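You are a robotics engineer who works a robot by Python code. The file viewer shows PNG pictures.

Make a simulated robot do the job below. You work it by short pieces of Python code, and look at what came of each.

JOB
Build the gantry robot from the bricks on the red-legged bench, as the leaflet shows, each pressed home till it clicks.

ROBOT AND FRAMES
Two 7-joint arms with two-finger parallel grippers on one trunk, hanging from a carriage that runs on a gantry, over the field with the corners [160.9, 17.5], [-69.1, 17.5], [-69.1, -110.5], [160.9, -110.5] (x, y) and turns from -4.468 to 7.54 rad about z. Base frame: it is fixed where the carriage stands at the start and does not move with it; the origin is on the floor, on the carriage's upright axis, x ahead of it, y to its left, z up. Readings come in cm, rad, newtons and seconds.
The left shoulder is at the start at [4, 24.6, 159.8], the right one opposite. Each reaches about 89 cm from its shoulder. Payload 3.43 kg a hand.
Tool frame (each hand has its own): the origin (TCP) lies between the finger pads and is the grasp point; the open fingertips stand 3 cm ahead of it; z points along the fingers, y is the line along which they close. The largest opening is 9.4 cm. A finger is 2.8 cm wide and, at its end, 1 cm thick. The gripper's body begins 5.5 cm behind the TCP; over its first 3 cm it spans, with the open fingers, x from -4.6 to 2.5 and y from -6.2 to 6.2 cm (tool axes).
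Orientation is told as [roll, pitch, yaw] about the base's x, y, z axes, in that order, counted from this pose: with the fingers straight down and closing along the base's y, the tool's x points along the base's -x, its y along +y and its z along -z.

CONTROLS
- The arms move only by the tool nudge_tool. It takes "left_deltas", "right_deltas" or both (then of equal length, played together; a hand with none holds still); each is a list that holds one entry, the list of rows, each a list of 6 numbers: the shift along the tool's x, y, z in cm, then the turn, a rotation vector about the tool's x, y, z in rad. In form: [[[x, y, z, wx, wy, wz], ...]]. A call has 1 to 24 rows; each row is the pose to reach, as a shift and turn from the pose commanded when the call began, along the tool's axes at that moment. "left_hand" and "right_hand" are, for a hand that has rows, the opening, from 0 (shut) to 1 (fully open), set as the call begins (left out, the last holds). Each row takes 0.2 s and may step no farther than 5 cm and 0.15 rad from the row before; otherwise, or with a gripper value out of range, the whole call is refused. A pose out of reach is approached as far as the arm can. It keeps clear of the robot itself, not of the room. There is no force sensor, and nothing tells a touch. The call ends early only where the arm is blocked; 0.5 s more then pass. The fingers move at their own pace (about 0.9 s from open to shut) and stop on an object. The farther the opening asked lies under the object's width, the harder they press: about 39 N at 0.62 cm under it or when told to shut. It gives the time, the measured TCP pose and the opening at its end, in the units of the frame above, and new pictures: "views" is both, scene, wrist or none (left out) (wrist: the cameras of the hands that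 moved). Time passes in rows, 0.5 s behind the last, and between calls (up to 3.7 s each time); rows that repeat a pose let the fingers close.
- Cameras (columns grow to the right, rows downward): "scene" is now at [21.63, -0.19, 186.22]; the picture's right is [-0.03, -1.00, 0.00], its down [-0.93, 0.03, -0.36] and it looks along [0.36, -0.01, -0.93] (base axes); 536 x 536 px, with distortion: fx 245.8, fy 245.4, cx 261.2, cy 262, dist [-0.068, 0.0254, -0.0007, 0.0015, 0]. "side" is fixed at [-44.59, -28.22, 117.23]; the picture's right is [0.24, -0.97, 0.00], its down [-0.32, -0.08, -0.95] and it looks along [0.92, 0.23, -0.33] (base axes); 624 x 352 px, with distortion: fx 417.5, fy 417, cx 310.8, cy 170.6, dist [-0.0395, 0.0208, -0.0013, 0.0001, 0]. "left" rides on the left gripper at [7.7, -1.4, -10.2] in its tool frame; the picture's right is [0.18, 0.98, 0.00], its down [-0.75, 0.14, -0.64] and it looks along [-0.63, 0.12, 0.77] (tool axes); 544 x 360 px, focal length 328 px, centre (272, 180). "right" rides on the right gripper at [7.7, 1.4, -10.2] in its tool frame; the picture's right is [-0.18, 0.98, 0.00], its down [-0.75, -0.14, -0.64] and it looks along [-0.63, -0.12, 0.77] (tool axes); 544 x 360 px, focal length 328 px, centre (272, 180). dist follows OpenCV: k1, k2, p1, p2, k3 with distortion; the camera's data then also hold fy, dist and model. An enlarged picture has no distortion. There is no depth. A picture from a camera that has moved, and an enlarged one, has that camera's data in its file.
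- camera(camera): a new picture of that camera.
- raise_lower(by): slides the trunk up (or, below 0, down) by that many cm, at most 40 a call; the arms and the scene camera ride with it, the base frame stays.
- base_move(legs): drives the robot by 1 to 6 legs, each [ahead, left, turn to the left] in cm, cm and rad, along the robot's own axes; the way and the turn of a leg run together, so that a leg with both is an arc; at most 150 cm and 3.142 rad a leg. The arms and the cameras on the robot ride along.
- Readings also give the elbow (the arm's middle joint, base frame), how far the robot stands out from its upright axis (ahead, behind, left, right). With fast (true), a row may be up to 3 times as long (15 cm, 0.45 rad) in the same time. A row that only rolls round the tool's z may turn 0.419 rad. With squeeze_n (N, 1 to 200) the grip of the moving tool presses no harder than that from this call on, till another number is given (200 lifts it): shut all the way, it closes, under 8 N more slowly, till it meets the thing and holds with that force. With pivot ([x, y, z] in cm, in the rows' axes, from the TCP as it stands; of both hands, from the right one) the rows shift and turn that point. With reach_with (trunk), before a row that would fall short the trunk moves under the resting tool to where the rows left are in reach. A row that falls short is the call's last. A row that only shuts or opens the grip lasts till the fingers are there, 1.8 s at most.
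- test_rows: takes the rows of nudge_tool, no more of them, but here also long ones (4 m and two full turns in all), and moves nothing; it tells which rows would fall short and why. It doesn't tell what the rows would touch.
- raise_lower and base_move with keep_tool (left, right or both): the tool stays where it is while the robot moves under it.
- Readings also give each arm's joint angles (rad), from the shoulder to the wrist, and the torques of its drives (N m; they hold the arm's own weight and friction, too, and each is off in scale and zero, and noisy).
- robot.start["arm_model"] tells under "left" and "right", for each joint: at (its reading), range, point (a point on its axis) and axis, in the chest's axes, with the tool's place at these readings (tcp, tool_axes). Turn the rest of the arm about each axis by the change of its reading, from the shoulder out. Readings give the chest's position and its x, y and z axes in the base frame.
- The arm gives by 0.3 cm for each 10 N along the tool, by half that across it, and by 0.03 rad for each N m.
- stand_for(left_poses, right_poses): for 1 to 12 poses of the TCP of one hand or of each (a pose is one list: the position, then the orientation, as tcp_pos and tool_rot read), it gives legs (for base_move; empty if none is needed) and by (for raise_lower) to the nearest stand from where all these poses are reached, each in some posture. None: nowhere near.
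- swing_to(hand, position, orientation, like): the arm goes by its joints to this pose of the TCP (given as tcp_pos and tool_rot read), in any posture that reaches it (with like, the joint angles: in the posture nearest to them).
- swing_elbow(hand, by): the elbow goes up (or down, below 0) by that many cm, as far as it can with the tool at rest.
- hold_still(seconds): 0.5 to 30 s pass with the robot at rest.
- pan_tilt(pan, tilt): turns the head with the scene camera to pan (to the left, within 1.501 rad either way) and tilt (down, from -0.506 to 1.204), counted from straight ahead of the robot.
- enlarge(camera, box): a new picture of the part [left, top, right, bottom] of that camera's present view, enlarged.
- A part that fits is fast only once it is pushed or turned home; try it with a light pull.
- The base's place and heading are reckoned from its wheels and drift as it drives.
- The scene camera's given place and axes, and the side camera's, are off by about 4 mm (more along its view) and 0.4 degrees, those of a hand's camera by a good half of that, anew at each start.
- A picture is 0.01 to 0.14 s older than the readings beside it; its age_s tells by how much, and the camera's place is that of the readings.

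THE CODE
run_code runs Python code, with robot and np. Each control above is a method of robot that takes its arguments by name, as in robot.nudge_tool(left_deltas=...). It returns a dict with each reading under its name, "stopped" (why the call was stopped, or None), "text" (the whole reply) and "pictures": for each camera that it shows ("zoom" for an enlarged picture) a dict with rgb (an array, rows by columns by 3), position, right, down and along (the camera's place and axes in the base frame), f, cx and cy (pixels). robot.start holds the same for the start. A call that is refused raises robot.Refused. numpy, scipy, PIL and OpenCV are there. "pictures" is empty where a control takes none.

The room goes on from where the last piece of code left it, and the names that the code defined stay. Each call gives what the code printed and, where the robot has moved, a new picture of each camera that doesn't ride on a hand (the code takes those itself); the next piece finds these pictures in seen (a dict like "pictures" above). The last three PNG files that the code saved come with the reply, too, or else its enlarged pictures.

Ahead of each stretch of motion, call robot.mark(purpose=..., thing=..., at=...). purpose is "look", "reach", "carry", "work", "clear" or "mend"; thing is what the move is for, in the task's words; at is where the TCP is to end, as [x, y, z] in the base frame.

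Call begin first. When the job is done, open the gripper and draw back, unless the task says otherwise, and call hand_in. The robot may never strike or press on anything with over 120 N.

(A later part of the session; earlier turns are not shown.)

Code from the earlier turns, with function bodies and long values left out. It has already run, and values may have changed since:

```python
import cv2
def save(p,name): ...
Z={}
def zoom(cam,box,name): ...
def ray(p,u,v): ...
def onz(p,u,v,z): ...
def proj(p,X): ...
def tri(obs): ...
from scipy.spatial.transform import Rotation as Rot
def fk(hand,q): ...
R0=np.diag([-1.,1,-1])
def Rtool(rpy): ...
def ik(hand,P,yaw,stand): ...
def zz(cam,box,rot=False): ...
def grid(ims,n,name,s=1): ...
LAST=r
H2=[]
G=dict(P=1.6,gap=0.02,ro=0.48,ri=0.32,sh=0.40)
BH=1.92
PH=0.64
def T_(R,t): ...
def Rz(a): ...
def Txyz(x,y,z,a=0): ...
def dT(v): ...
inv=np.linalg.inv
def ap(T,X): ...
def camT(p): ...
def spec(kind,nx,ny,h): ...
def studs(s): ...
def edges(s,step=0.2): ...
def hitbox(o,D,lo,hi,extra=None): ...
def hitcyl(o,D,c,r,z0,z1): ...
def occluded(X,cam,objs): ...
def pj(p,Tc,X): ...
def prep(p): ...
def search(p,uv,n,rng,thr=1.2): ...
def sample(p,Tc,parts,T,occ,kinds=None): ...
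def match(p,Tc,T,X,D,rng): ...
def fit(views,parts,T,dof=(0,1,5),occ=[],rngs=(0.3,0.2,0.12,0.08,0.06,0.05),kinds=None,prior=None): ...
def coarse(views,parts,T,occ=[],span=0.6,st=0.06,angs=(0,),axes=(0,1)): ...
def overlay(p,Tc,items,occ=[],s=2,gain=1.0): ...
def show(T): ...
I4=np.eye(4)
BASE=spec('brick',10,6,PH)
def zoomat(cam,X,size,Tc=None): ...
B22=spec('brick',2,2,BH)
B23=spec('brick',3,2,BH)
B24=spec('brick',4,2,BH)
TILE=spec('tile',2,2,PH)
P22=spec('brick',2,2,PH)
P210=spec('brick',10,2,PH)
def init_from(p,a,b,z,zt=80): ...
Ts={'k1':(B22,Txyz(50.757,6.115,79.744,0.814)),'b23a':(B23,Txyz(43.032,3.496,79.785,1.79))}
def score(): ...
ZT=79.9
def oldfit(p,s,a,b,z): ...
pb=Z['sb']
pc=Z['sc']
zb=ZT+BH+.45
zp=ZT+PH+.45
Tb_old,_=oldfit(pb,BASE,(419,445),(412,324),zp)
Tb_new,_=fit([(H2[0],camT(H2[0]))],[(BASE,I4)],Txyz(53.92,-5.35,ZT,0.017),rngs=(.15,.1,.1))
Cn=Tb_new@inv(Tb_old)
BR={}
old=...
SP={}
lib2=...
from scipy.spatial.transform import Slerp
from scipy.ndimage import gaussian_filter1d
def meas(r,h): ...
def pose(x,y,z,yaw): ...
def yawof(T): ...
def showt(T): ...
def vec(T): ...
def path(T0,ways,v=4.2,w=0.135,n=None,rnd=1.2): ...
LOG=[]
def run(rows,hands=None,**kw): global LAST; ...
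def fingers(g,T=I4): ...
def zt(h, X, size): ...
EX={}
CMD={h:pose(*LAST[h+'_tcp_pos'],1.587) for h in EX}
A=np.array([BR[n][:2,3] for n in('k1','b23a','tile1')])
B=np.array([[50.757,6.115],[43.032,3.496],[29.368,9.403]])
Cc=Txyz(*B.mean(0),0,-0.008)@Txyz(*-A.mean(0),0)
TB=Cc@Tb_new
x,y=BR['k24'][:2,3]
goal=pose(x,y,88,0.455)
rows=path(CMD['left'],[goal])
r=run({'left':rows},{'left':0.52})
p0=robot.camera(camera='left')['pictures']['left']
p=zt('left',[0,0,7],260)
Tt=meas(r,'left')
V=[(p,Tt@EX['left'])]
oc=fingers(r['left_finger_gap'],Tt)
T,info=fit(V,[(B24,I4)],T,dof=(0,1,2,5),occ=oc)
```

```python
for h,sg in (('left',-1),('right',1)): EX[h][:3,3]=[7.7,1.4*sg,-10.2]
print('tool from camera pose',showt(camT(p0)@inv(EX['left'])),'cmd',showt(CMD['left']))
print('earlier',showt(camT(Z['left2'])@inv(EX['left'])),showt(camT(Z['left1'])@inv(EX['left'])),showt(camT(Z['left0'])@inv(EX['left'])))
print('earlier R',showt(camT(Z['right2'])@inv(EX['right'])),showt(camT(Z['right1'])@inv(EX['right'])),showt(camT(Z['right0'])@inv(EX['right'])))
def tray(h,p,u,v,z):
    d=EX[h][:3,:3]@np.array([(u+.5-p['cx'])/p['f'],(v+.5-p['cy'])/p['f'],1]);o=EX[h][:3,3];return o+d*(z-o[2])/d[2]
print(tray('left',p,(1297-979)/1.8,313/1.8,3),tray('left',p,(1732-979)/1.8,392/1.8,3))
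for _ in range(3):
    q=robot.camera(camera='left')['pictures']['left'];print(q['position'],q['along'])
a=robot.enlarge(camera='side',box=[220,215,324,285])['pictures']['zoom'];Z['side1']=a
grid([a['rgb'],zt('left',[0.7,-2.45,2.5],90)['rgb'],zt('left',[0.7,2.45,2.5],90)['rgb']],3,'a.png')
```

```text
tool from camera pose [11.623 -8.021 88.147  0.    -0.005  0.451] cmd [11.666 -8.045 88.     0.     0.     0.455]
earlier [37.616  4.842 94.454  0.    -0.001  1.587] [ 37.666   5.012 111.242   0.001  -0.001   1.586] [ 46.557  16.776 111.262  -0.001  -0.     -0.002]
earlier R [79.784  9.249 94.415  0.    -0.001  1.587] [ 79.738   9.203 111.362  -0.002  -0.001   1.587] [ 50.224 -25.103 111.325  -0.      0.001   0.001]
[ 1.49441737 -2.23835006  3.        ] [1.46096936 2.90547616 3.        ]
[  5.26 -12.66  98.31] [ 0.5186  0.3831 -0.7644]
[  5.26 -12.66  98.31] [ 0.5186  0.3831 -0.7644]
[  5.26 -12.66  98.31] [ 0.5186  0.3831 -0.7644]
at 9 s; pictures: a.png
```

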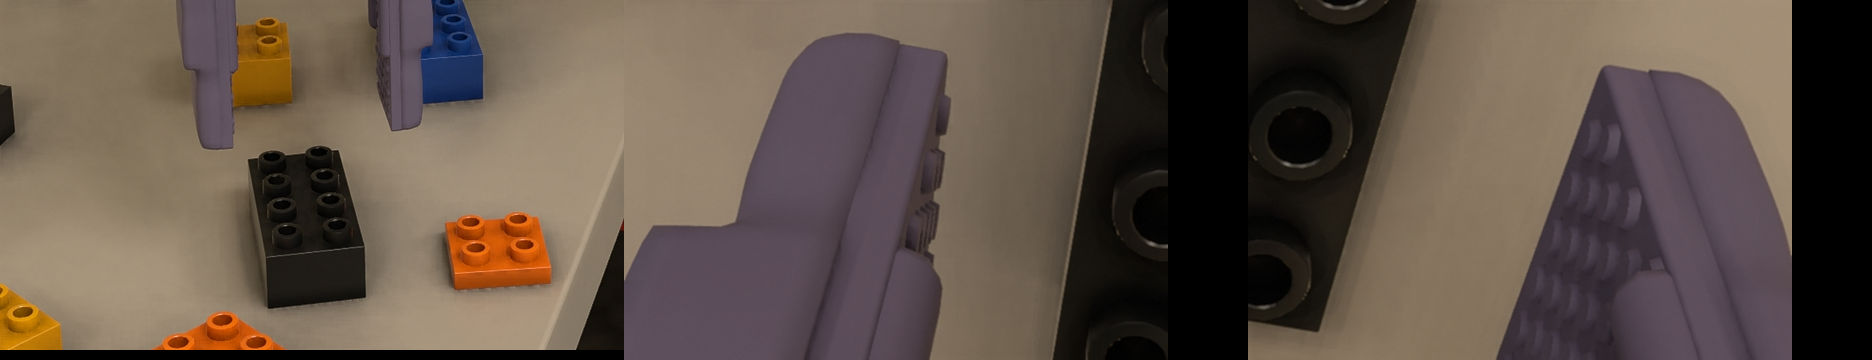

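```python
a=Z['side1'];Tc=camT(a)
Ts_=init_from(a,(312,233),(295,156),ZT+BH+.45,ZT)
Ts_=coarse([(a,Tc)],[(B24,I4)],Ts_,span=0.5,st=0.1,angs=(-.04,0,.04))
Ts_,info=fit([(a,Tc)],[(B24,I4)],Ts_,dof=(0,1,2,5));print(show(Ts_),info)
Th,info=fit([(p,EX['left'])],[(B24,I4)],inv(Tt)@T,dof=range(6),occ=fingers(4.9));print('in tool',show(Th),info)
def asp(p,Tc): 
    q=dict(p);q.update(position=Tc[:3,3],right=Tc[:3,0],down=Tc[:3,1],along=Tc[:3,2]);return q
pa_=asp(a,inv(Ts_)@Tc);ph_=asp(p,inv(Th)@EX['left'])
for (u,v),(u2,v2) in [((391,131),((1297-979)/1.8,313/1.8)),((233,149),((1732-979)/1.8,392/1.8))]:
    X,e=tri([(pa_,u,v),(ph_,u2,v2)]);print(X,e,ap(Th,X))
print(tray('left',Z['left2'],169.5,77,3),tray('left',Z['left2'],389,117,3))
grid([overlay(a,Tc,[([(B24,I4)],Ts_)],s=3,gain=1.3)],1,'a.png')
R1=zt('right',[1.4,-4.7,2.8],90);R2=zt('right',[1.4,4.7,2.8],90);grid([R1['rgb'],R2['rgb']],2,'b.png')
```

```text
[12.646 -7.032 79.453  0.     0.     0.452] {'n': 373, 'tot': 380, 'med': 0.0107, 'inl': 0.75}
in tool [-0.201  0.539  8.171 -3.12   0.004 -3.133] {'n': 379, 'tot': 389, 'med': 0.008, 'inl': 0.87}
[-1.61903137 -2.7184829   5.14325125] [0.02, 0.02] [ 1.46166614 -2.27729805  3.09539682]
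[-1.69411634  2.40633653  5.13445961] [0.04, 0.04] [1.49355235 2.84693916 2.99212292]
[ 1.54070822 -4.56115     3.        ] [1.47353291 5.1861962  3.        ]
at 9 s; pictures: a.png, b.png
```

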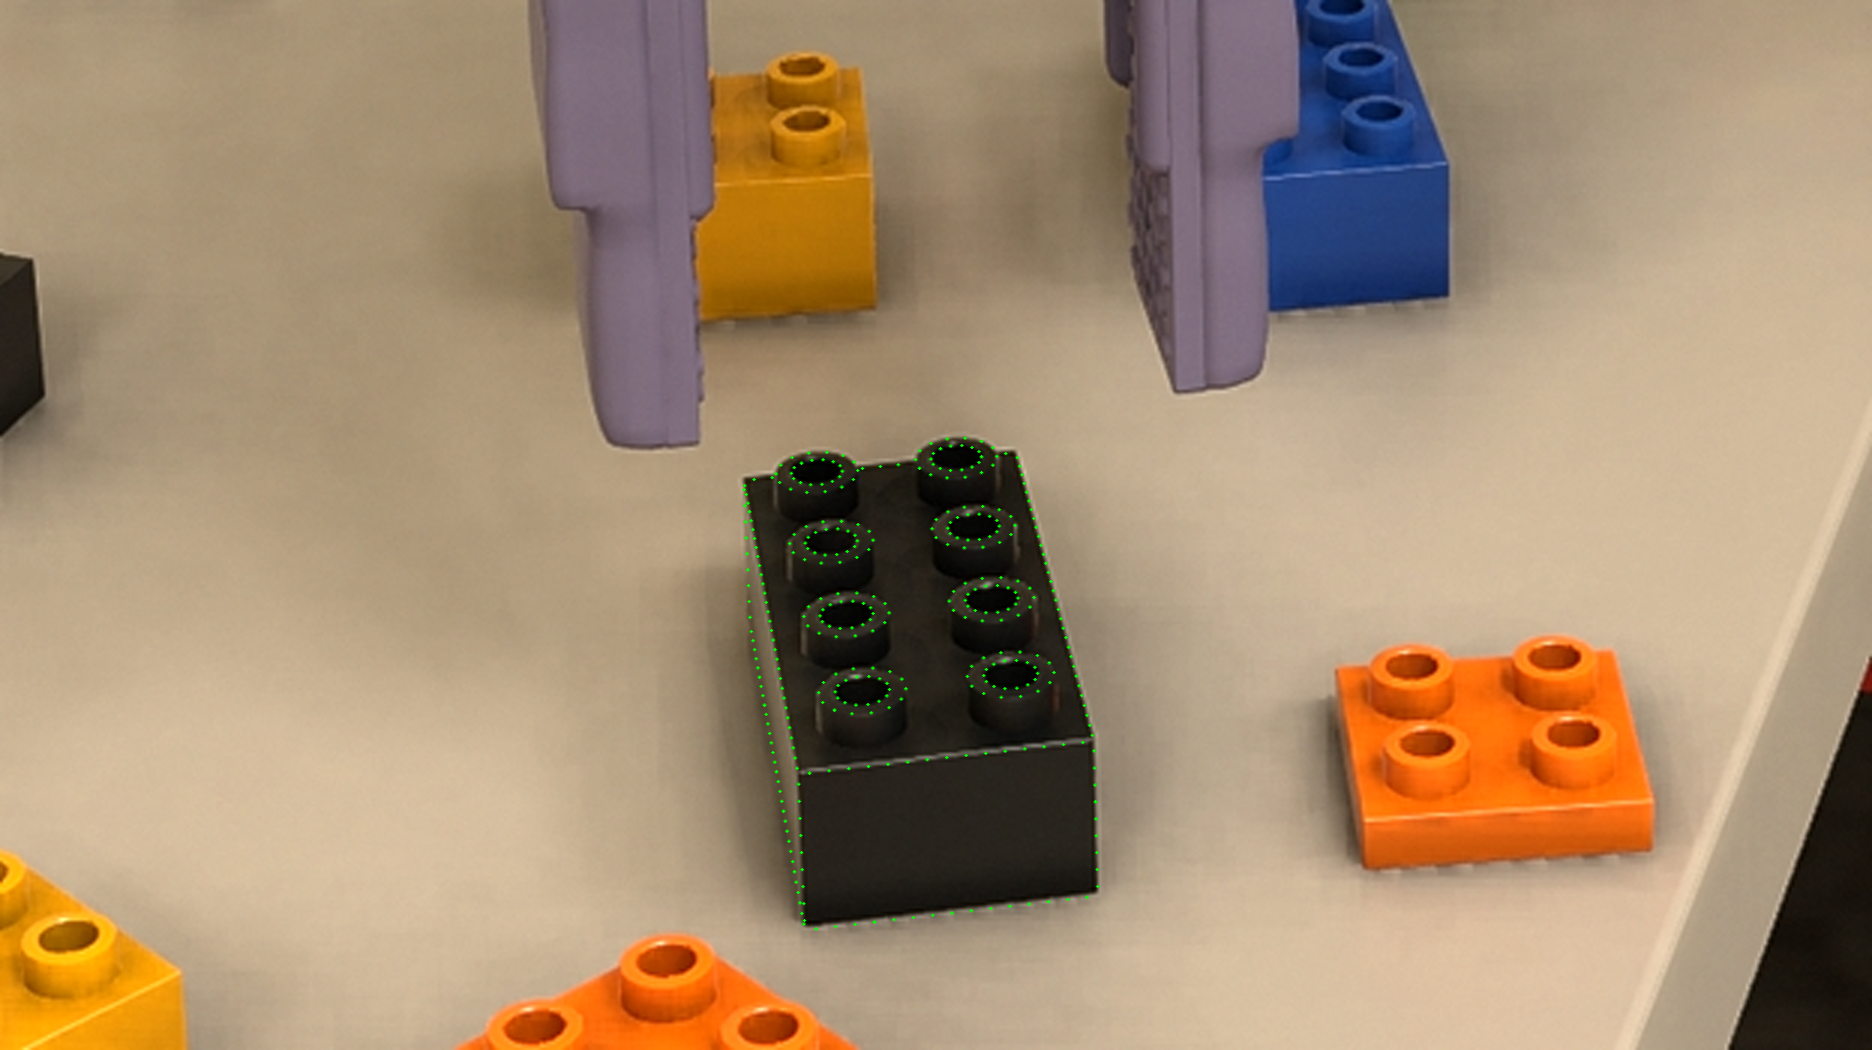

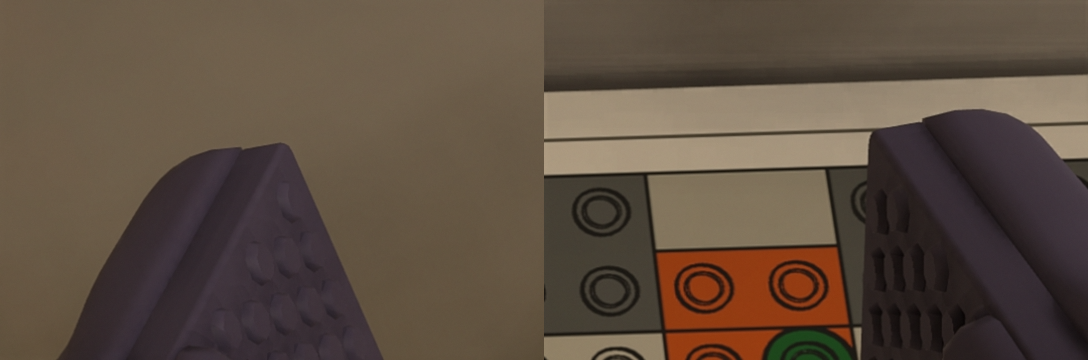

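```python
print(tray('right',R1,288,145,3),tray('right',R2,872-544,131,3))
c=(tray('right',R1,288,145,3)+tray('right',R2,872-544,131,3))/2
EX['left'][:3,3]+=[-0.08,-0.30,-0.03]
EX['right'][:3,3]+=[1.4-c[0],-c[1],0]
print(EX['right'][:3,3])
ZT=79.87
lib3=r'''
def gap(h): return LAST[h+'_finger_gap']
def flat(T,z=None): return Txyz(T[0,3],T[1,3],T[2,3] if z is None else z,np.arctan2(T[1,0],T[0,0]))
def wrap(a,m=2*np.pi): return (a+m/2)%m-m/2
def byaw(T): return np.arctan2(T[1,0],T[0,0])
def locate(h,n,size=240,span=0.7,angs=(-.05,0,.05),dof=(0,1,2,5),gain=1.3):
    Tt=CMD[h];T=flat(BR[n],ZT);s=SP[n]
    p=zt(h,ap(inv(Tt),T[:3,3]+[0,0,s['h']/2]),size);V=[(p,Tt@EX[h])];oc=fingers(gap(h),Tt)
    T=coarse(V,[(s,I4)],T,oc,span=span,st=0.1,angs=angs)
    T,info=fit(V,[(s,I4)],T,dof=dof,occ=oc);print(n,'found',show(T),info,'shift',(T[:3,3]-BR[n][:3,3]).round(2))
    # slide along the line of sight to the table height
    o=V[0][1][:3,3];T2=T.copy();T2[:3,3]=o+(T[:3,3]-o)*(ZT-o[2])/(T[2,3]-o[2])
    BR[n]=T.copy();BR[n][:3,3]=(T[:3,3]+T2[:3,3])/2
    return overlay(p,V[0][1],[([(s,I4)],T)],oc,s=1.5,gain=gain)
HELD={}
def grasp(h,n,clear=0.75,off=(0,0),m=np.pi/2,z=None):
    T=BR[n];c=ap(T,np.array([off[0],off[1],0.]));y0=yawof(CMD[h]);yw=y0+wrap(byaw(T)-y0,m) if m else y0
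    goal=pose(c[0],c[1],(ZT if z is None else z)+clear+3,yw);mid=goal.copy();mid[2,3]=(goal[2,3]+CMD[h][2,3])/2+0.3
    robot.mark(purpose='reach',thing=NAME[n],at=[float(v) for v in goal[:3,3]])
    run({h:path(CMD[h],[mid,goal],v=2.2,rnd=0.4,n=4)})
    run({h:[goal]},{h:0})
    HELD[h]=(n,inv(goal)@flat(T,ZT))
def inhand(h,size=200,gain=1.3,dof=range(6),span=0.25):
    n,T=HELD[h];s=SP[n];p=zt(h,ap(T,np.array([0,0,s['h']/2])),size);V=[(p,EX[h])];oc=fingers(gap(h)+0.1)
    T=coarse(V,[(s,I4)],T,oc,span=span,st=0.05)
    T,info=fit(V,[(s,I4)],T,dof=dof,occ=oc,rngs=(.15,.12,.1,.08,.06,.05));HELD[h]=(n,T)
    print(n,'in hand',showh(T),info);Z['held'+n]=(p,T)
    return overlay(p,EX[h],[([(s,I4)],T)],oc,s=1.5,gain=gain)
def showh(T):
    R=T[:3,:3];k=min(range(4),key=lambda k:Rot.from_matrix(R@(R0@Rz(k*np.pi/2)).T).magnitude())
    return np.r_[T[:3,3],Rot.from_matrix(R@(R0@Rz(k*np.pi/2)).T).as_rotvec()].round(3)
NAME=dict(k24='black 2x4 brick',k1='black 2x2 brick',k2='black 2x2 brick',tile1='white tile',tile2='white tile',red='red 2x2 brick',b24a='blue 2x4 brick',b24b='blue 2x4 brick',y1='yellow 2x2 brick',y2='yellow 2x2 brick',y3='yellow 2x2 brick',y4='yellow 2x2 brick',b23a='blue 2x3 brick',b23b='blue 2x3 brick',w10='white 2x10 plate',s1='blue slope brick',s2='blue slope brick',o24='orange 2x4 brick',op='orange 2x2 plate',cyl='green round brick')
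'''
open('lib3.py','w').write(lib3);exec(lib3)
im=locate('left','k24')
grasp('left','k24')
im2=inhand('left',size=260)
grid([im,im2],2,'a.png')
```

```text
[ 1.58552929 -4.58182835  3.        ] [1.59967655 5.11626767 3.        ]
[  7.50739708   1.13278034 -10.2       ]
k24 found [11.821 -7.756 79.879  0.     0.     0.444] {'n': 382, 'tot': 389, 'med': 0.0083, 'inl': 0.83} shift [ 0.16  0.29 -0.02]
left t 10.7 at [11.86  -7.69  83.68  -0.002 -0.003  0.445] err [ 0.037  0.065  0.06  -0.001 -0.004  0.001] gap 4.91
!! None ["left joints allow a turn about the tool's z of: [3.316, -4.363]"]
left t 11.6 at [11.85  -7.7   83.67  -0.002 -0.003  0.445] err [ 0.027  0.055  0.05  -0.001 -0.004  0.001] gap 3.06
!! None ["left joints allow a turn about the tool's z of: [3.316, -4.363]"]
k24 in hand [-0.062  0.001  3.649 -0.    -0.002  0.008] {'n': 331, 'tot': 343, 'med': 0.0062, 'inl': 0.89}
at 12 s; pictures: scene, side, a.png
```

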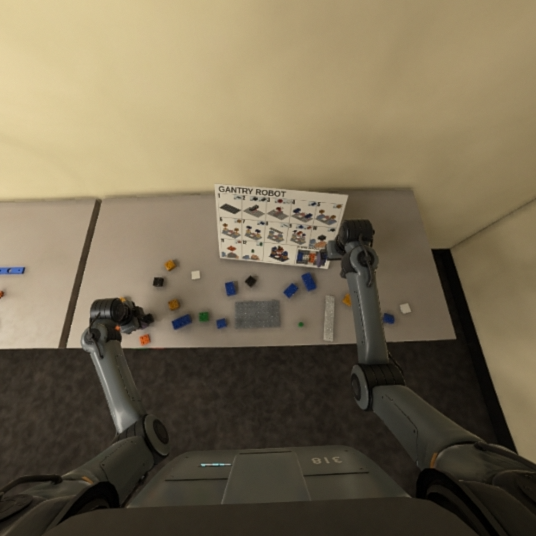

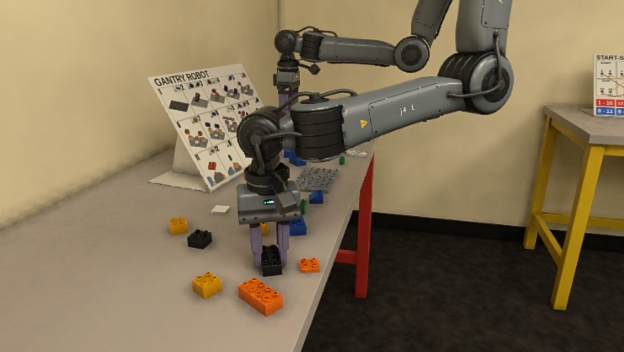

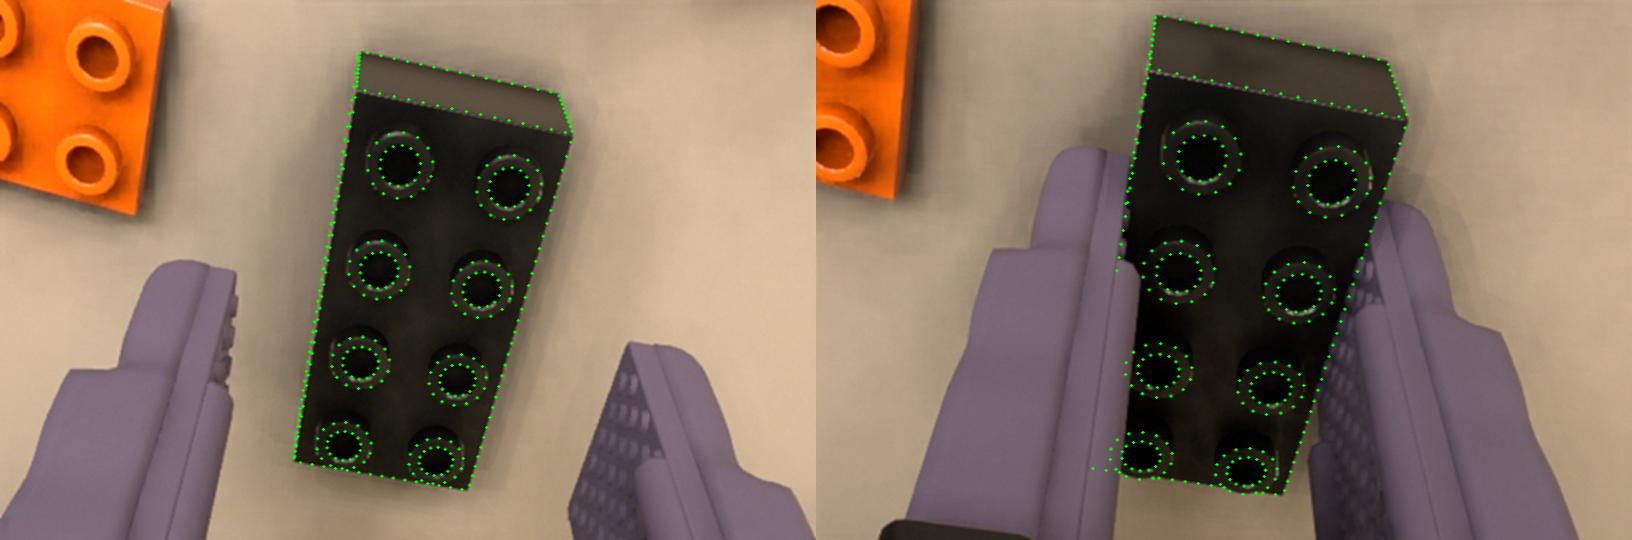

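```python
lib4=r'''
MODEL=[(BASE,I4)]
L0=PH;hp=np.pi/2
PLACE=dict(k24=(0,-1.6,L0,hp),k1=(0,3.2,L0,0),tile1=(0,3.2,L0+BH,0),red=(0,0,L0+BH,0),tile2=(0,-3.2,L0+BH,0),
 b24a=(-6.4,0,L0,hp),b24b=(6.4,0,L0,hp),y1=(-6.4,0,L0+BH,0),y4=(6.4,0,L0+BH,0),y2=(-6.4,0,L0+2*BH,0),y3=(6.4,0,L0+2*BH,0),
 b23a=(-5.6,0,L0+3*BH,0),b23b=(5.6,0,L0+3*BH,0),w10=(0,0,L0+4*BH,0),s1=(-6.4,0,2*PH+4*BH,np.pi),s2=(6.4,0,2*PH+4*BH,0),
 o24=(0,0,2*PH+4*BH,hp),k2=(0,0,2*PH+5*BH,0),op=(0,0,2*PH+6*BH,0),cyl=(-.8,-.8,3*PH+6*BH,0))
LOC={}
def toolfor(h,TBm,dz=0,tilt=False):
    n,Th=HELD[h];T=TBm@Txyz(0,0,dz)@LOC[n]@inv(Th)
    if not tilt:
        c=ap(TBm@Txyz(0,0,dz)@LOC[n],np.zeros(3));T=pose(0,0,0,yawof(T));T[:3,3]=c-T[:3,:3]@Th[:3,3]
    return T
def carry(h,yaw,hover=1.3,lift=None,via=[],**kw):
    n,Th=HELD[h];x,y,z,a=PLACE[n];best=None
    for k in ([0] if SP[n]['kind']=='slope' else range(4) if SP[n]['nx']==SP[n]['ny'] else (0,2)):
        LOC[n]=Txyz(x,y,z,a+k*hp);e=abs(wrap(yawof(toolfor(h,TBH[h]))-yaw))
        if best is None or e<best[0]: best=(e,LOC[n])
    LOC[n]=best[1];assert best[0]<0.3,best
    goal=toolfor(h,TBH[h],hover);S=CMD[h].copy()
    top=max(goal[2,3]+1.8,S[2,3]+4.2) if lift is None else lift
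    a=S.copy();a[2,3]=S[2,3]+3.8;b=goal.copy();b[2,3]=top
    d=goal[:2,3]-S[:2,3];L=np.linalg.norm(d);a[:2,3]+=d/L*0.5;b[:2,3]-=d/L*0.8
    ways=[a]
    if top-a[2,3]>2:
        f=max(0.2,1-16/L) if via==[] else 0.3
        m=T_(Slerp([0,1],Rot.from_matrix([a[:3,:3],b[:3,:3]]))(f).as_matrix(),a[:3,3]+f*(b[:3,3]-a[:3,3]));m[2,3]=top;ways.append(m)
    rows=path(S,ways+via+[b,goal],**kw)
    robot.mark(purpose='carry',thing=NAME[n],at=[float(v) for v in toolfor(h,TBH[h])[:3,3]])
    return run({h:rows})
def seemodel(h,span=0.5,held=True,gain=1.3,boxes=None,dof=range(6),parts=None):
    Tm=inv(CMD[h])@TBH[h];oc=fingers(gap(h)-0.1);parts=parts or MODEL
    if held: oc=oc+[(SP[HELD[h][0]],HELD[h][1])]
    boxes=boxes or [[60,0,300,160],[244,0,484,160],[60,100,300,260],[244,100,484,260]]
    V=[(robot.enlarge(camera=h,box=b)['pictures']['zoom'],EX[h]) for b in boxes]
    if span: Tm=coarse(V,parts,Tm,oc,span=span,st=0.1)
    Tm,info=fit(V,parts,Tm,dof=(0,1,2,5),occ=oc,rngs=(.15,.12,.1,.08))
    Tm,info=fit(V,parts,Tm,dof=dof,occ=oc,rngs=(.08,.06,.05,.04))
    TM[h]=Tm;W=CMD[h]@Tm;print('model',show(W),info);Z['mv'+h]=V
    if held:
        n,Th=HELD[h];E=inv(Tm)@Th;print(' held minus place (model axes)',(E[:3,3]-LOC[n][:3,3]).round(3),Rot.from_matrix(E[:3,:3]@LOC[n][:3,:3].T).as_rotvec().round(4))
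    return [overlay(p,Tc,[(parts,Tm)],oc,s=1.5,gain=gain) for p,Tc in V]
TM={}
'''
open('lib4.py','w').write(lib4);exec(lib4)
src=open('lib3.py').read().replace("oc=fingers(gap(h)+0.1)","oc=fingers(gap(h)-0.1)").replace("HELD={}\n","");exec(src)
src=open('lib2.py').read().replace("('left_','right_')","('left','right')").replace("LOG=[]\n","");exec(src)
TB=Txyz(52.95,-6.15,ZT,0.008);TB[0,3]+=0.3
TBH={'left':TB.copy(),'right':TB.copy()}
carry('left',np.pi/2)
im=inhand('left',size=260,span=0.1)
ims=seemodel('left',span=0.7)
grid(ims,2,'a.png');grid([im,robot.camera(camera='left')['pictures']['left']['rgb']],2,'b.png')
```

```text
left t 14.7 at [53.49  -7.71  85.5    0.     0.003  1.591] err [ 0.225  0.102  0.041 -0.003 -0.     0.005] gap 3.06
k24 in hand [-0.055 -0.015  3.628  0.007 -0.001  0.009] {'n': 301, 'tot': 314, 'med': 0.0066, 'inl': 0.9}
model [52.936 -5.959 80.093 -0.005  0.001  0.004] {'n': 1280, 'tot': 1306, 'med': 0.0066, 'inl': 0.91}
 held minus place (model axes) [ 0.335 -0.207  1.09 ] [ 0.006  -0.0078  0.0035]
at 15 s; pictures: scene, side, a.png, b.png
```

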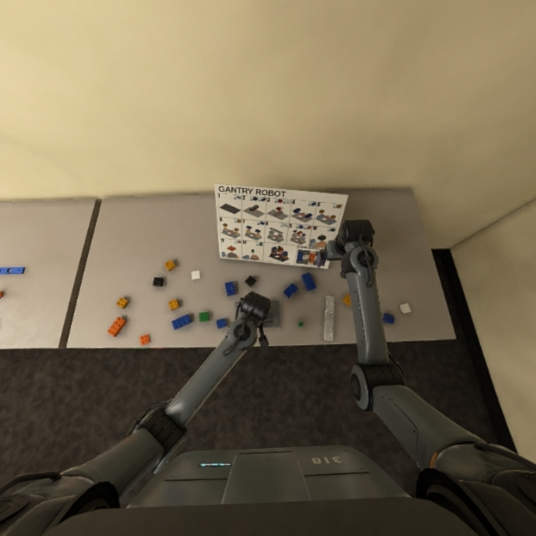

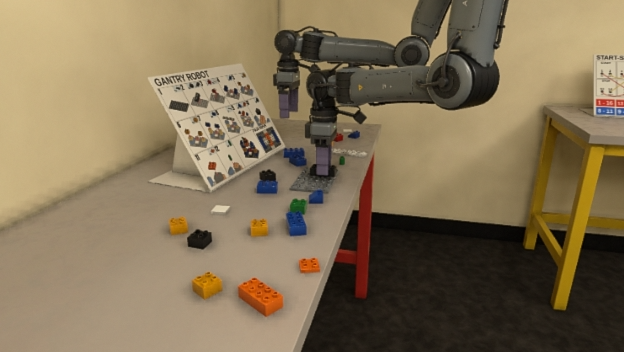

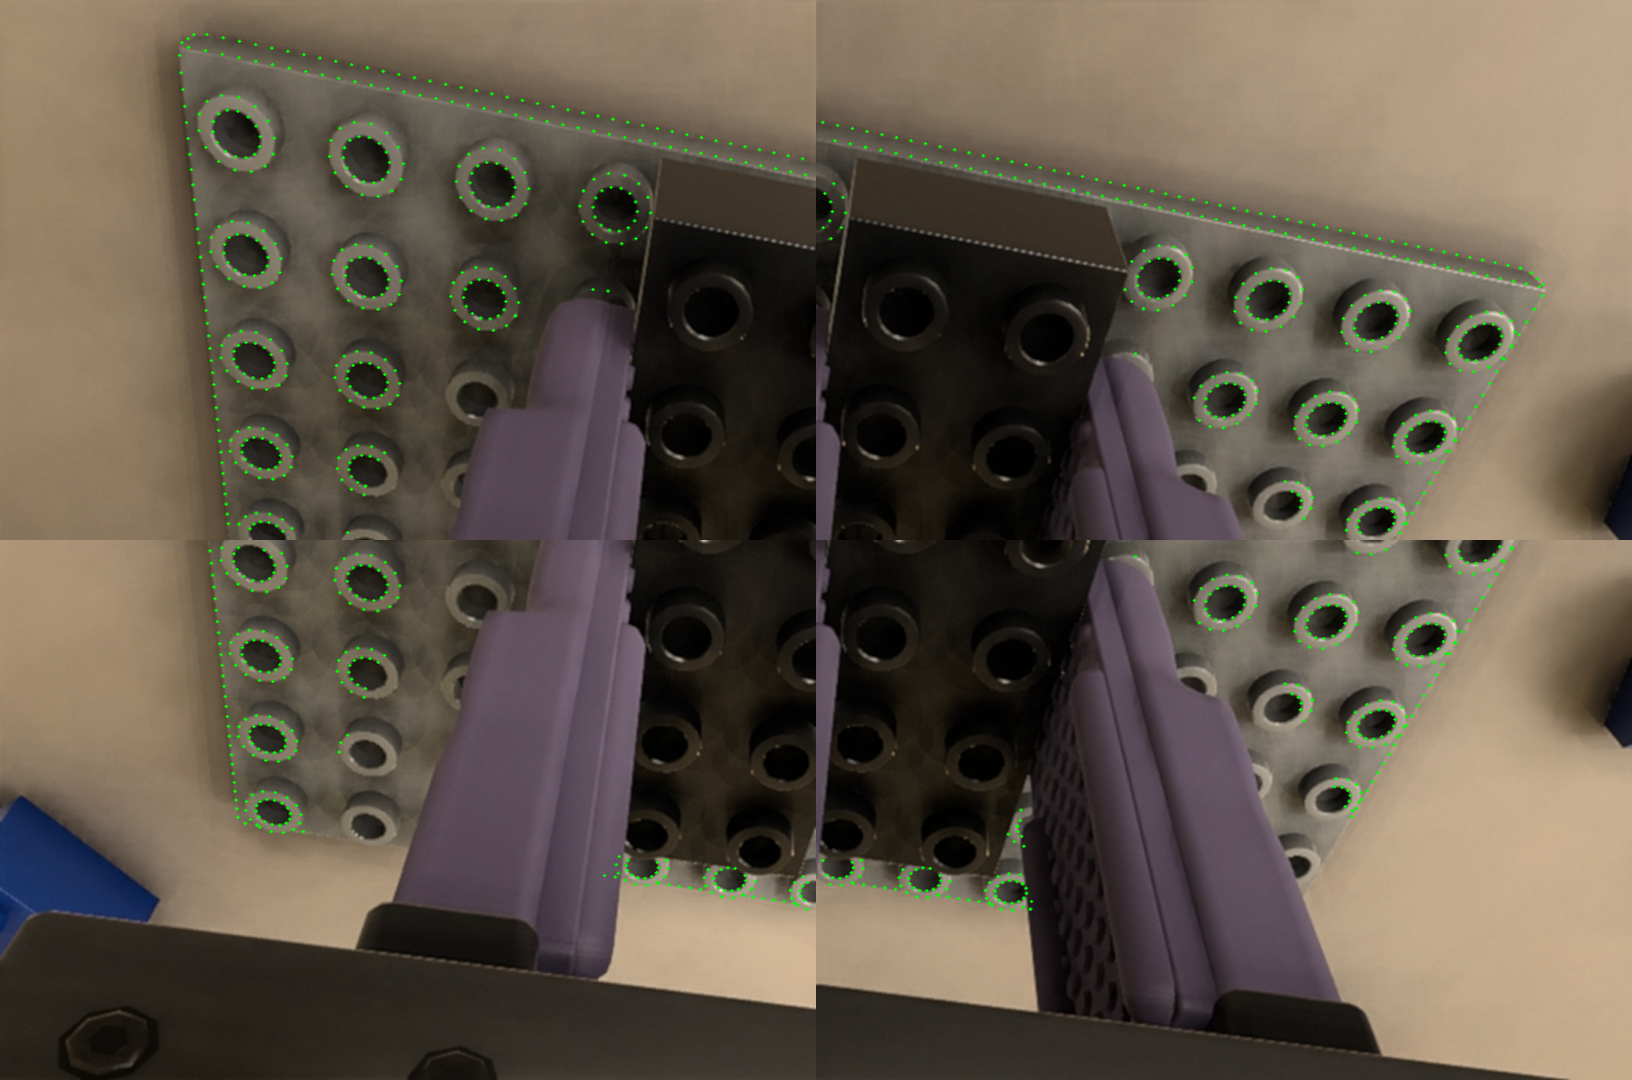

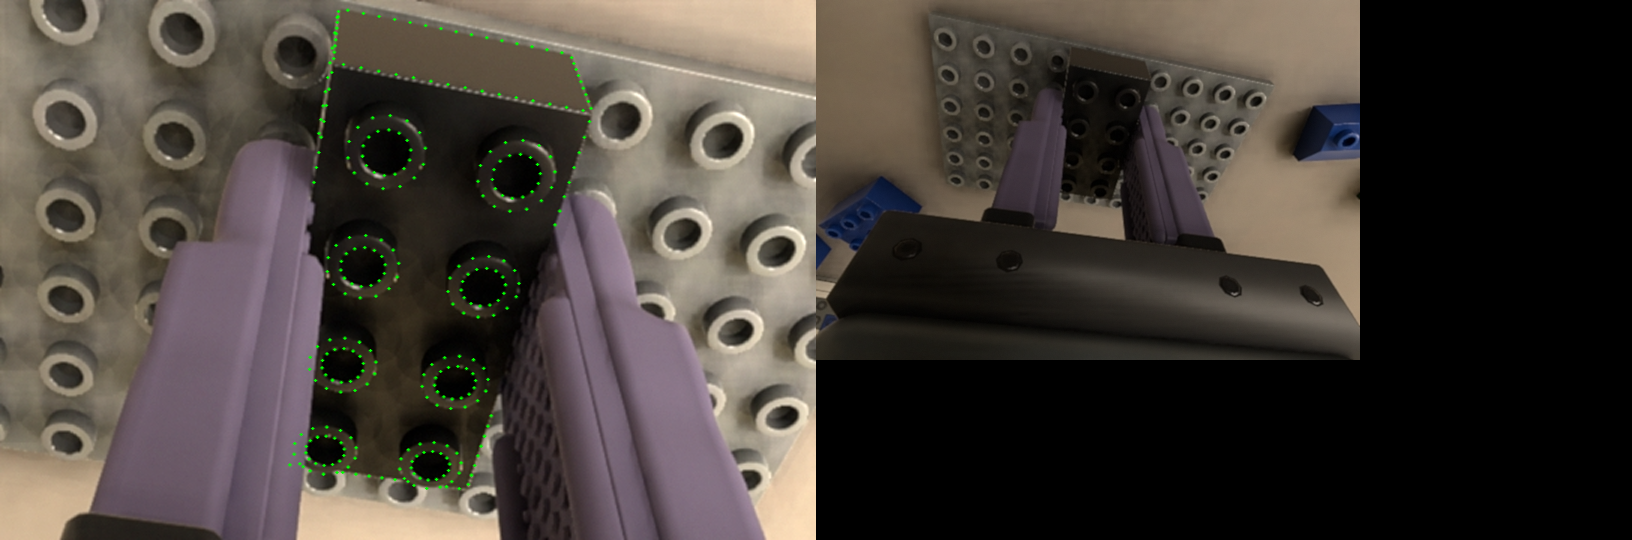

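```python
def lower(h,dz,n=2,shift=(0,0)):
    goal=toolfor(h,CMD[h]@TM[h]@Txyz(shift[0],shift[1],0),dz);goal=goal.copy()
    mid=goal.copy();mid[2,3]=(goal[2,3]+CMD[h][2,3])/2
    TBH[h]=flat(CMD[h]@TM[h])
    return run({h:[mid,goal] if n==2 else [goal]})
lower('left',0.58)
im=inhand('left',size=260,span=0.05)
ims=seemodel('left',span=0.1)
a=zoomat('side',[53,-6,82],104)
grid([ims[0],cv2.resize(a['rgb'],None,fx=1.5,fy=1.5)],2,'a.png')
```

```text
left t 15.3 at [53.09  -7.61  84.85   0.002  0.003  1.589] err [ 0.162 -0.002 -0.099 -0.003  0.002  0.006] gap 3.06
k24 in hand [-0.025 -0.025  3.601  0.009  0.004  0.007] {'n': 304, 'tot': 313, 'med': 0.0069, 'inl': 0.93}
model [53.055 -5.876 80.14  -0.005  0.001  0.002] {'n': 1252, 'tot': 1296, 'med': 0.0058, 'inl': 0.9}
 held minus place (model axes) [-0.107 -0.112  0.56 ] [ 0.0009 -0.0103  0.0028]
at 15 s; pictures: scene, side, a.png
```

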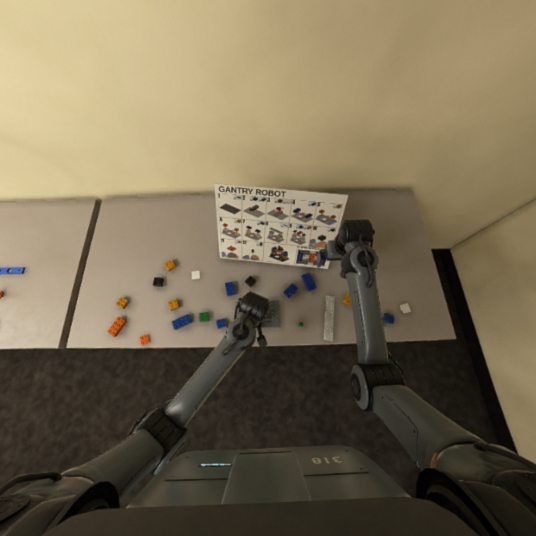

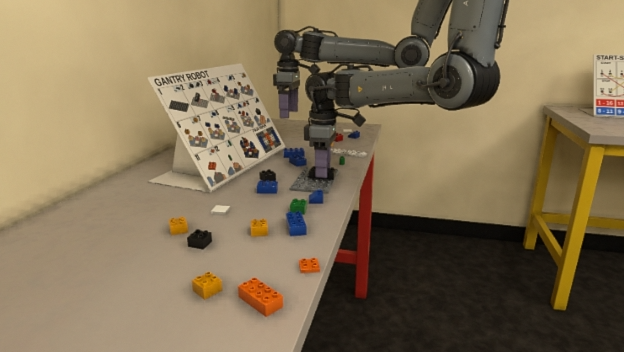

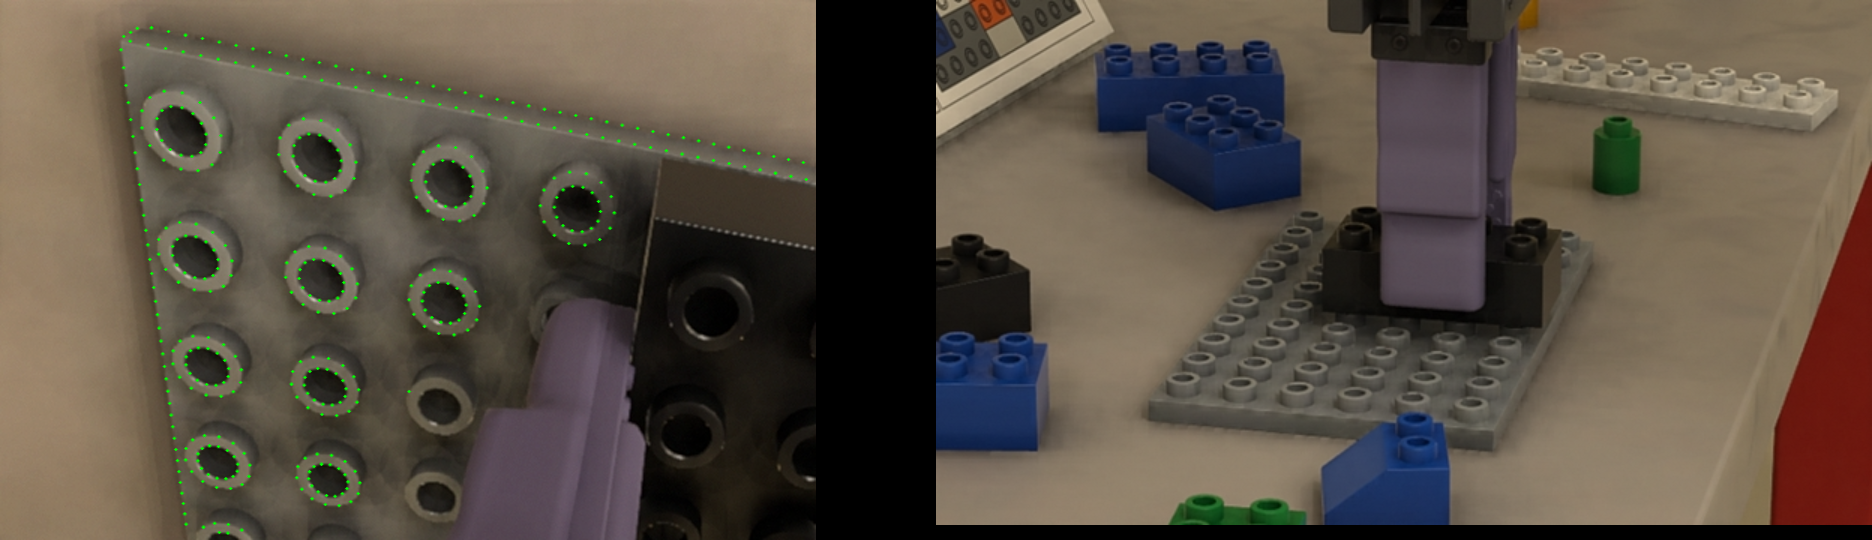

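```python
h='left';TBH[h]=flat(CMD[h]@TM[h]);W=CMD[h]@TM[h]
robot.mark(purpose='work',thing='black 2x4 brick',at=[float(v) for v in toolfor(h,W)[:3,3]])
r=run({h:[toolfor(h,W,0.5),toolfor(h,W,0.25),toolfor(h,W,0.0)]})
print(LOG[-2][3],LOG[-1][3])
im=inhand('left',size=260,span=0.05)
ims=seemodel('left',span=0.2)
a=zoomat('side',[53,-6,82],104)
grid([ims[0],cv2.resize(a['rgb'],None,fx=1.5,fy=1.5)],2,'a.png')
```

```text
left t 16.1 at [53.08  -7.5   84.5   -0.     0.003  1.581] err [ 0.046 -0.002  0.111 -0.003 -0.     0.001] gap 3.06
[8.48, -6.23, -0.87, 8.18, -0.02, 0.17, 0.04] [8.13, -6.11, -0.78, 5.65, -0.02, 0.48, 0.06]
k24 in hand [-0.047 -0.022  3.621  0.009  0.     0.008] {'n': 304, 'tot': 313, 'med': 0.0062, 'inl': 0.93}
model [53.031 -5.916 79.838 -0.005  0.002  0.004] {'n': 1294, 'tot': 1325, 'med': 0.0061, 'inl': 0.92}
 held minus place (model axes) [0.017 0.06  0.282] [ 0.0049 -0.0109 -0.0028]
at 16 s; pictures: scene, side, a.png
```

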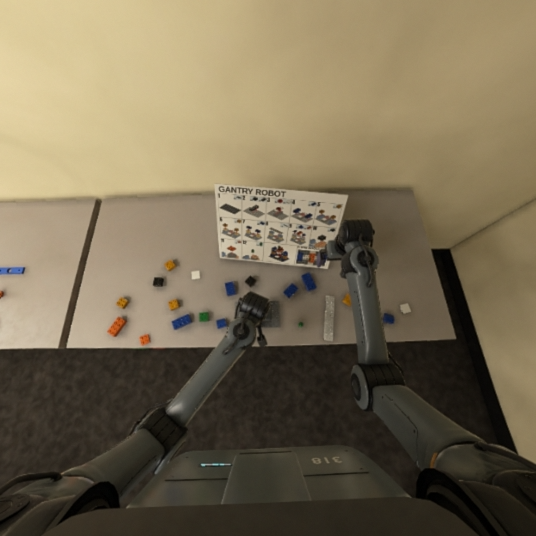

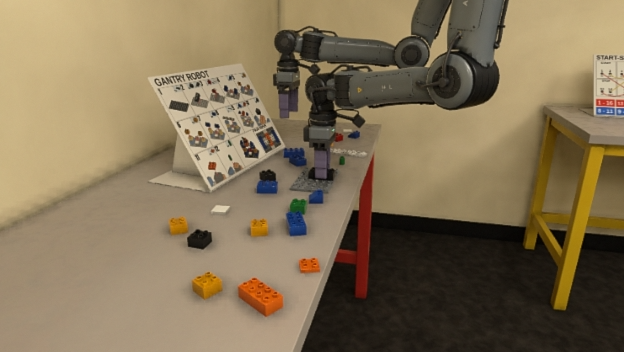

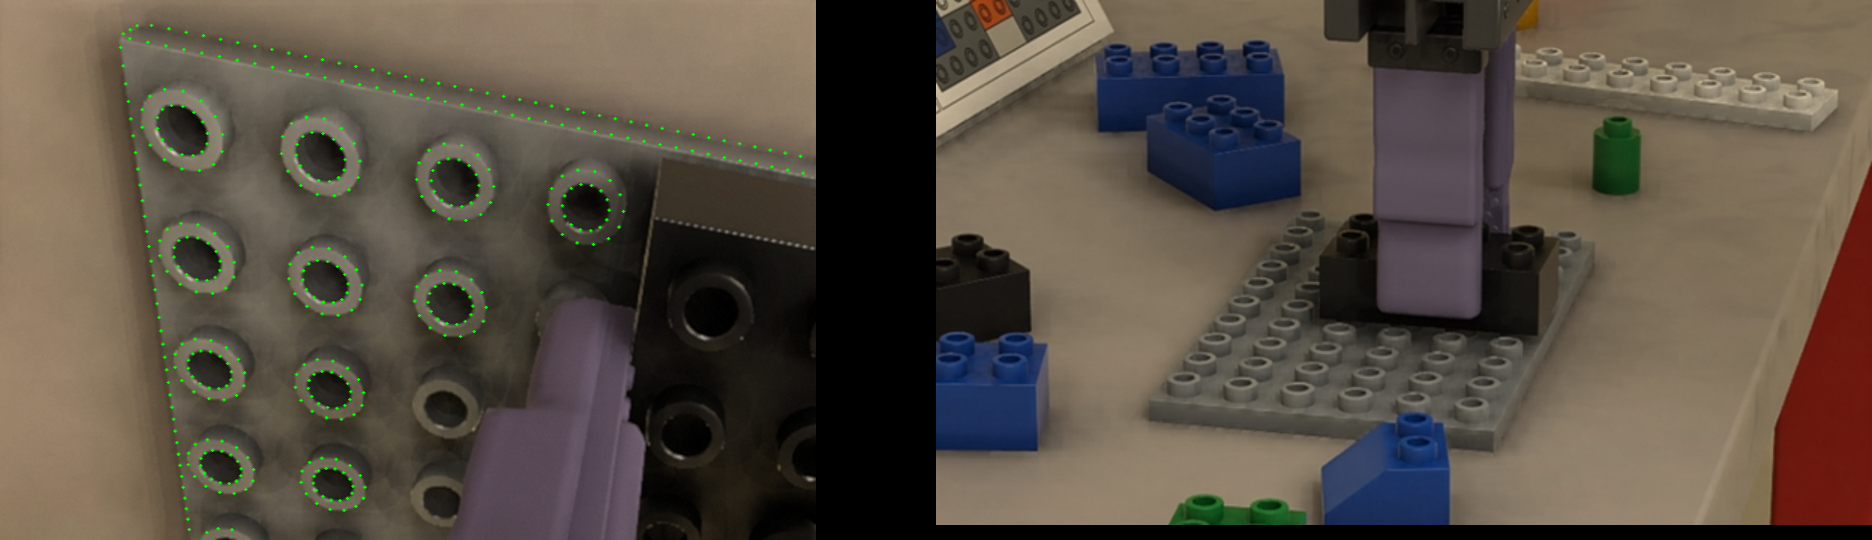

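```python
def down(h,d,n=3):
    T=CMD[h].copy();R=[]
    for k in range(1,n+1):
        A=T.copy();A[2,3]-=d*k/n;R.append(A)
    r=run({h:R});print('torques',r[h+'_joint torques']);return r
down('left',0.8)
im=inhand('left',size=260,span=0.15)
TBH['left'][2,3]-=0.9
ims=seemodel('left',span=0.3)
TBH['left'][2,3]+=0.9
a=zoomat('side',[53,-6,82],104)
grid([im,cv2.resize(a['rgb'],None,fx=1.5,fy=1.5)],2,'a.png')
```

```text
left t 16.9 at [53.06  -7.45  84.28   0.     0.005  1.579] err [ 0.026  0.048  0.691 -0.005 -0.    -0.001] gap 3.06
torques [6.49, -2.47, 0.07, 2.44, -0.09, 1.33, -0.01]
k24 in hand [-0.008 -0.022  3.584  0.007  0.006  0.006] {'n': 304, 'tot': 313, 'med': 0.0065, 'inl': 0.92}
model [53.03  -5.913 79.242 -0.002  0.002  0.004] {'n': 1240, 'tot': 1268, 'med': 0.0059, 'inl': 0.92}
 held minus place (model axes) [0.017 0.021 0.12 ] [-0.0038 -0.0089 -0.0015]
at 17 s; pictures: scene, side, a.png
```

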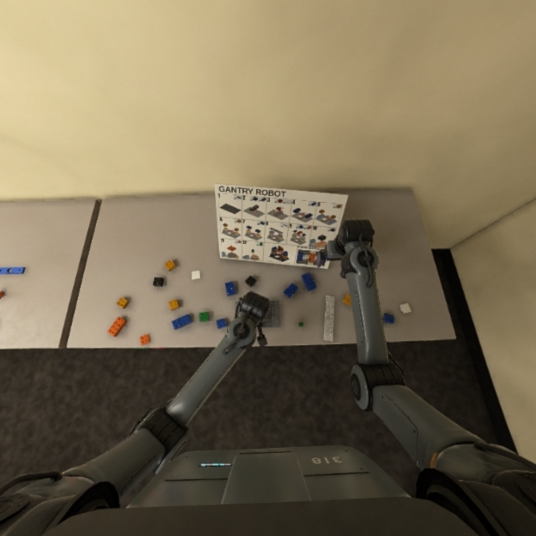

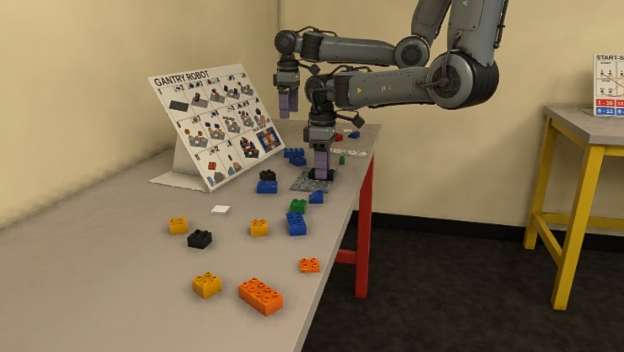

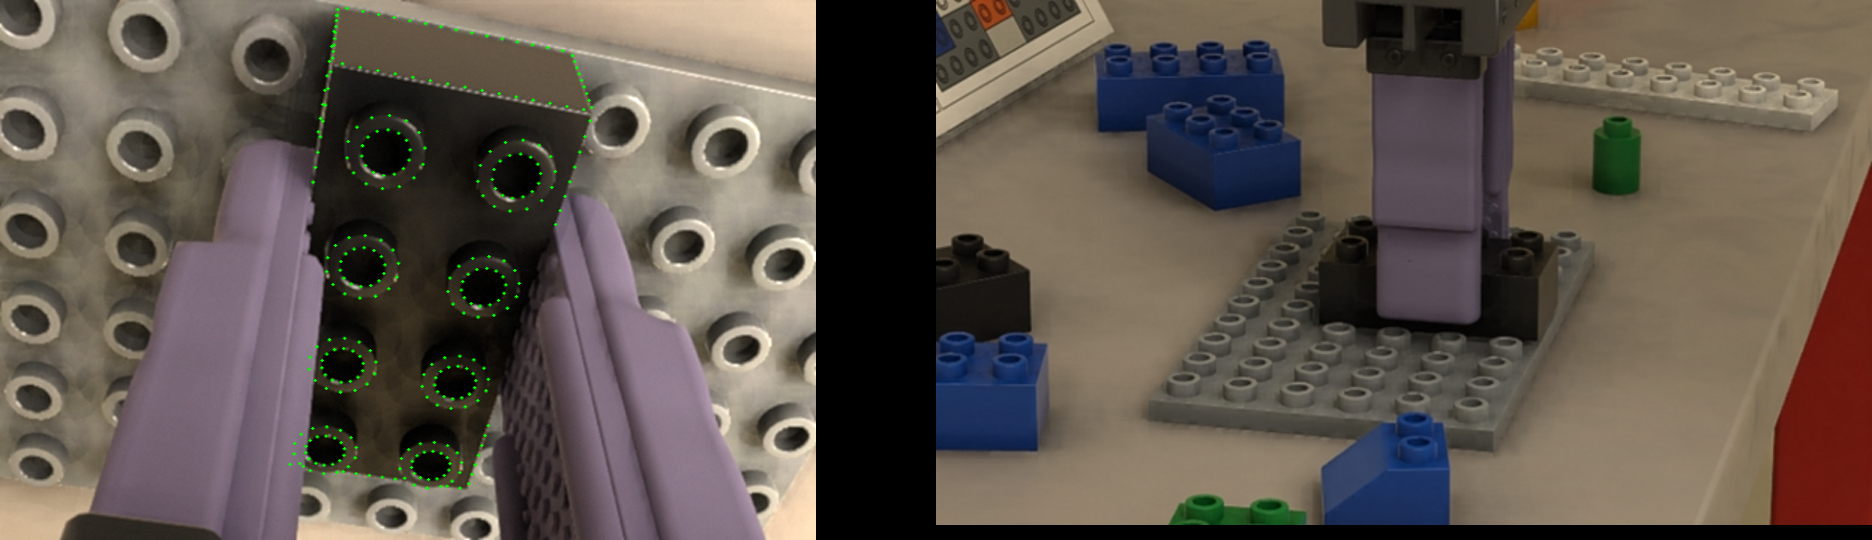

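```python
def jac(h,q):
    p0,R0_=fk(h,q);J=[]
    for i in range(7):
        d=np.array(q,float);d[i]+=1e-4;p,R=fk(h,d);J.append(np.r_[(p-p0)/100,Rot.from_matrix(R@R0_.T).as_rotvec()]/1e-4)
    return np.array(J).T
def force(h,t0,r):
    J=jac(h,r[h+'_joint angles']);dt=np.array(r[h+'_joint torques'])-np.array(t0)
    return np.linalg.lstsq(J[:3].T,dt,rcond=None)[0].round(1)
T_free=LOG[-3][3]
print(force('left',T_free,LAST))
r=down('left',0.7);print(force('left',T_free,r))
im=inhand('left',size=260,span=0.15)
TBH['left'][2,3]-=1.55
ims=seemodel('left',span=0.3)
TBH['left'][2,3]+=1.55
a=zoomat('side',[53,-6,82],104)
grid([im,cv2.resize(a['rgb'],None,fx=1.5,fy=1.5)],2,'a.png')
```

```text
[  6.7  -1.7 -20.4]
left t 17.7 at [53.08  -7.4   84.24   0.     0.004  1.578] err [ 0.046  0.098  1.351 -0.004 -0.    -0.002] gap 3.06
torques [3.93, -0.8, 0.67, -2.2, -0.07, 2.24, 0.01]
[ 11.1  -4.9 -36.9]
k24 in hand [-0.067 -0.016  3.628  0.008 -0.007  0.006] {'n': 305, 'tot': 314, 'med': 0.007, 'inl': 0.92}
model [53.025 -5.914 78.687 -0.005  0.003  0.005] {'n': 1229, 'tot': 1245, 'med': 0.0062, 'inl': 0.92}
 held minus place (model axes) [ 0.015  0.08  -0.074] [ 0.0121 -0.0108 -0.0026]
at 18 s; pictures: scene, side, a.png
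```

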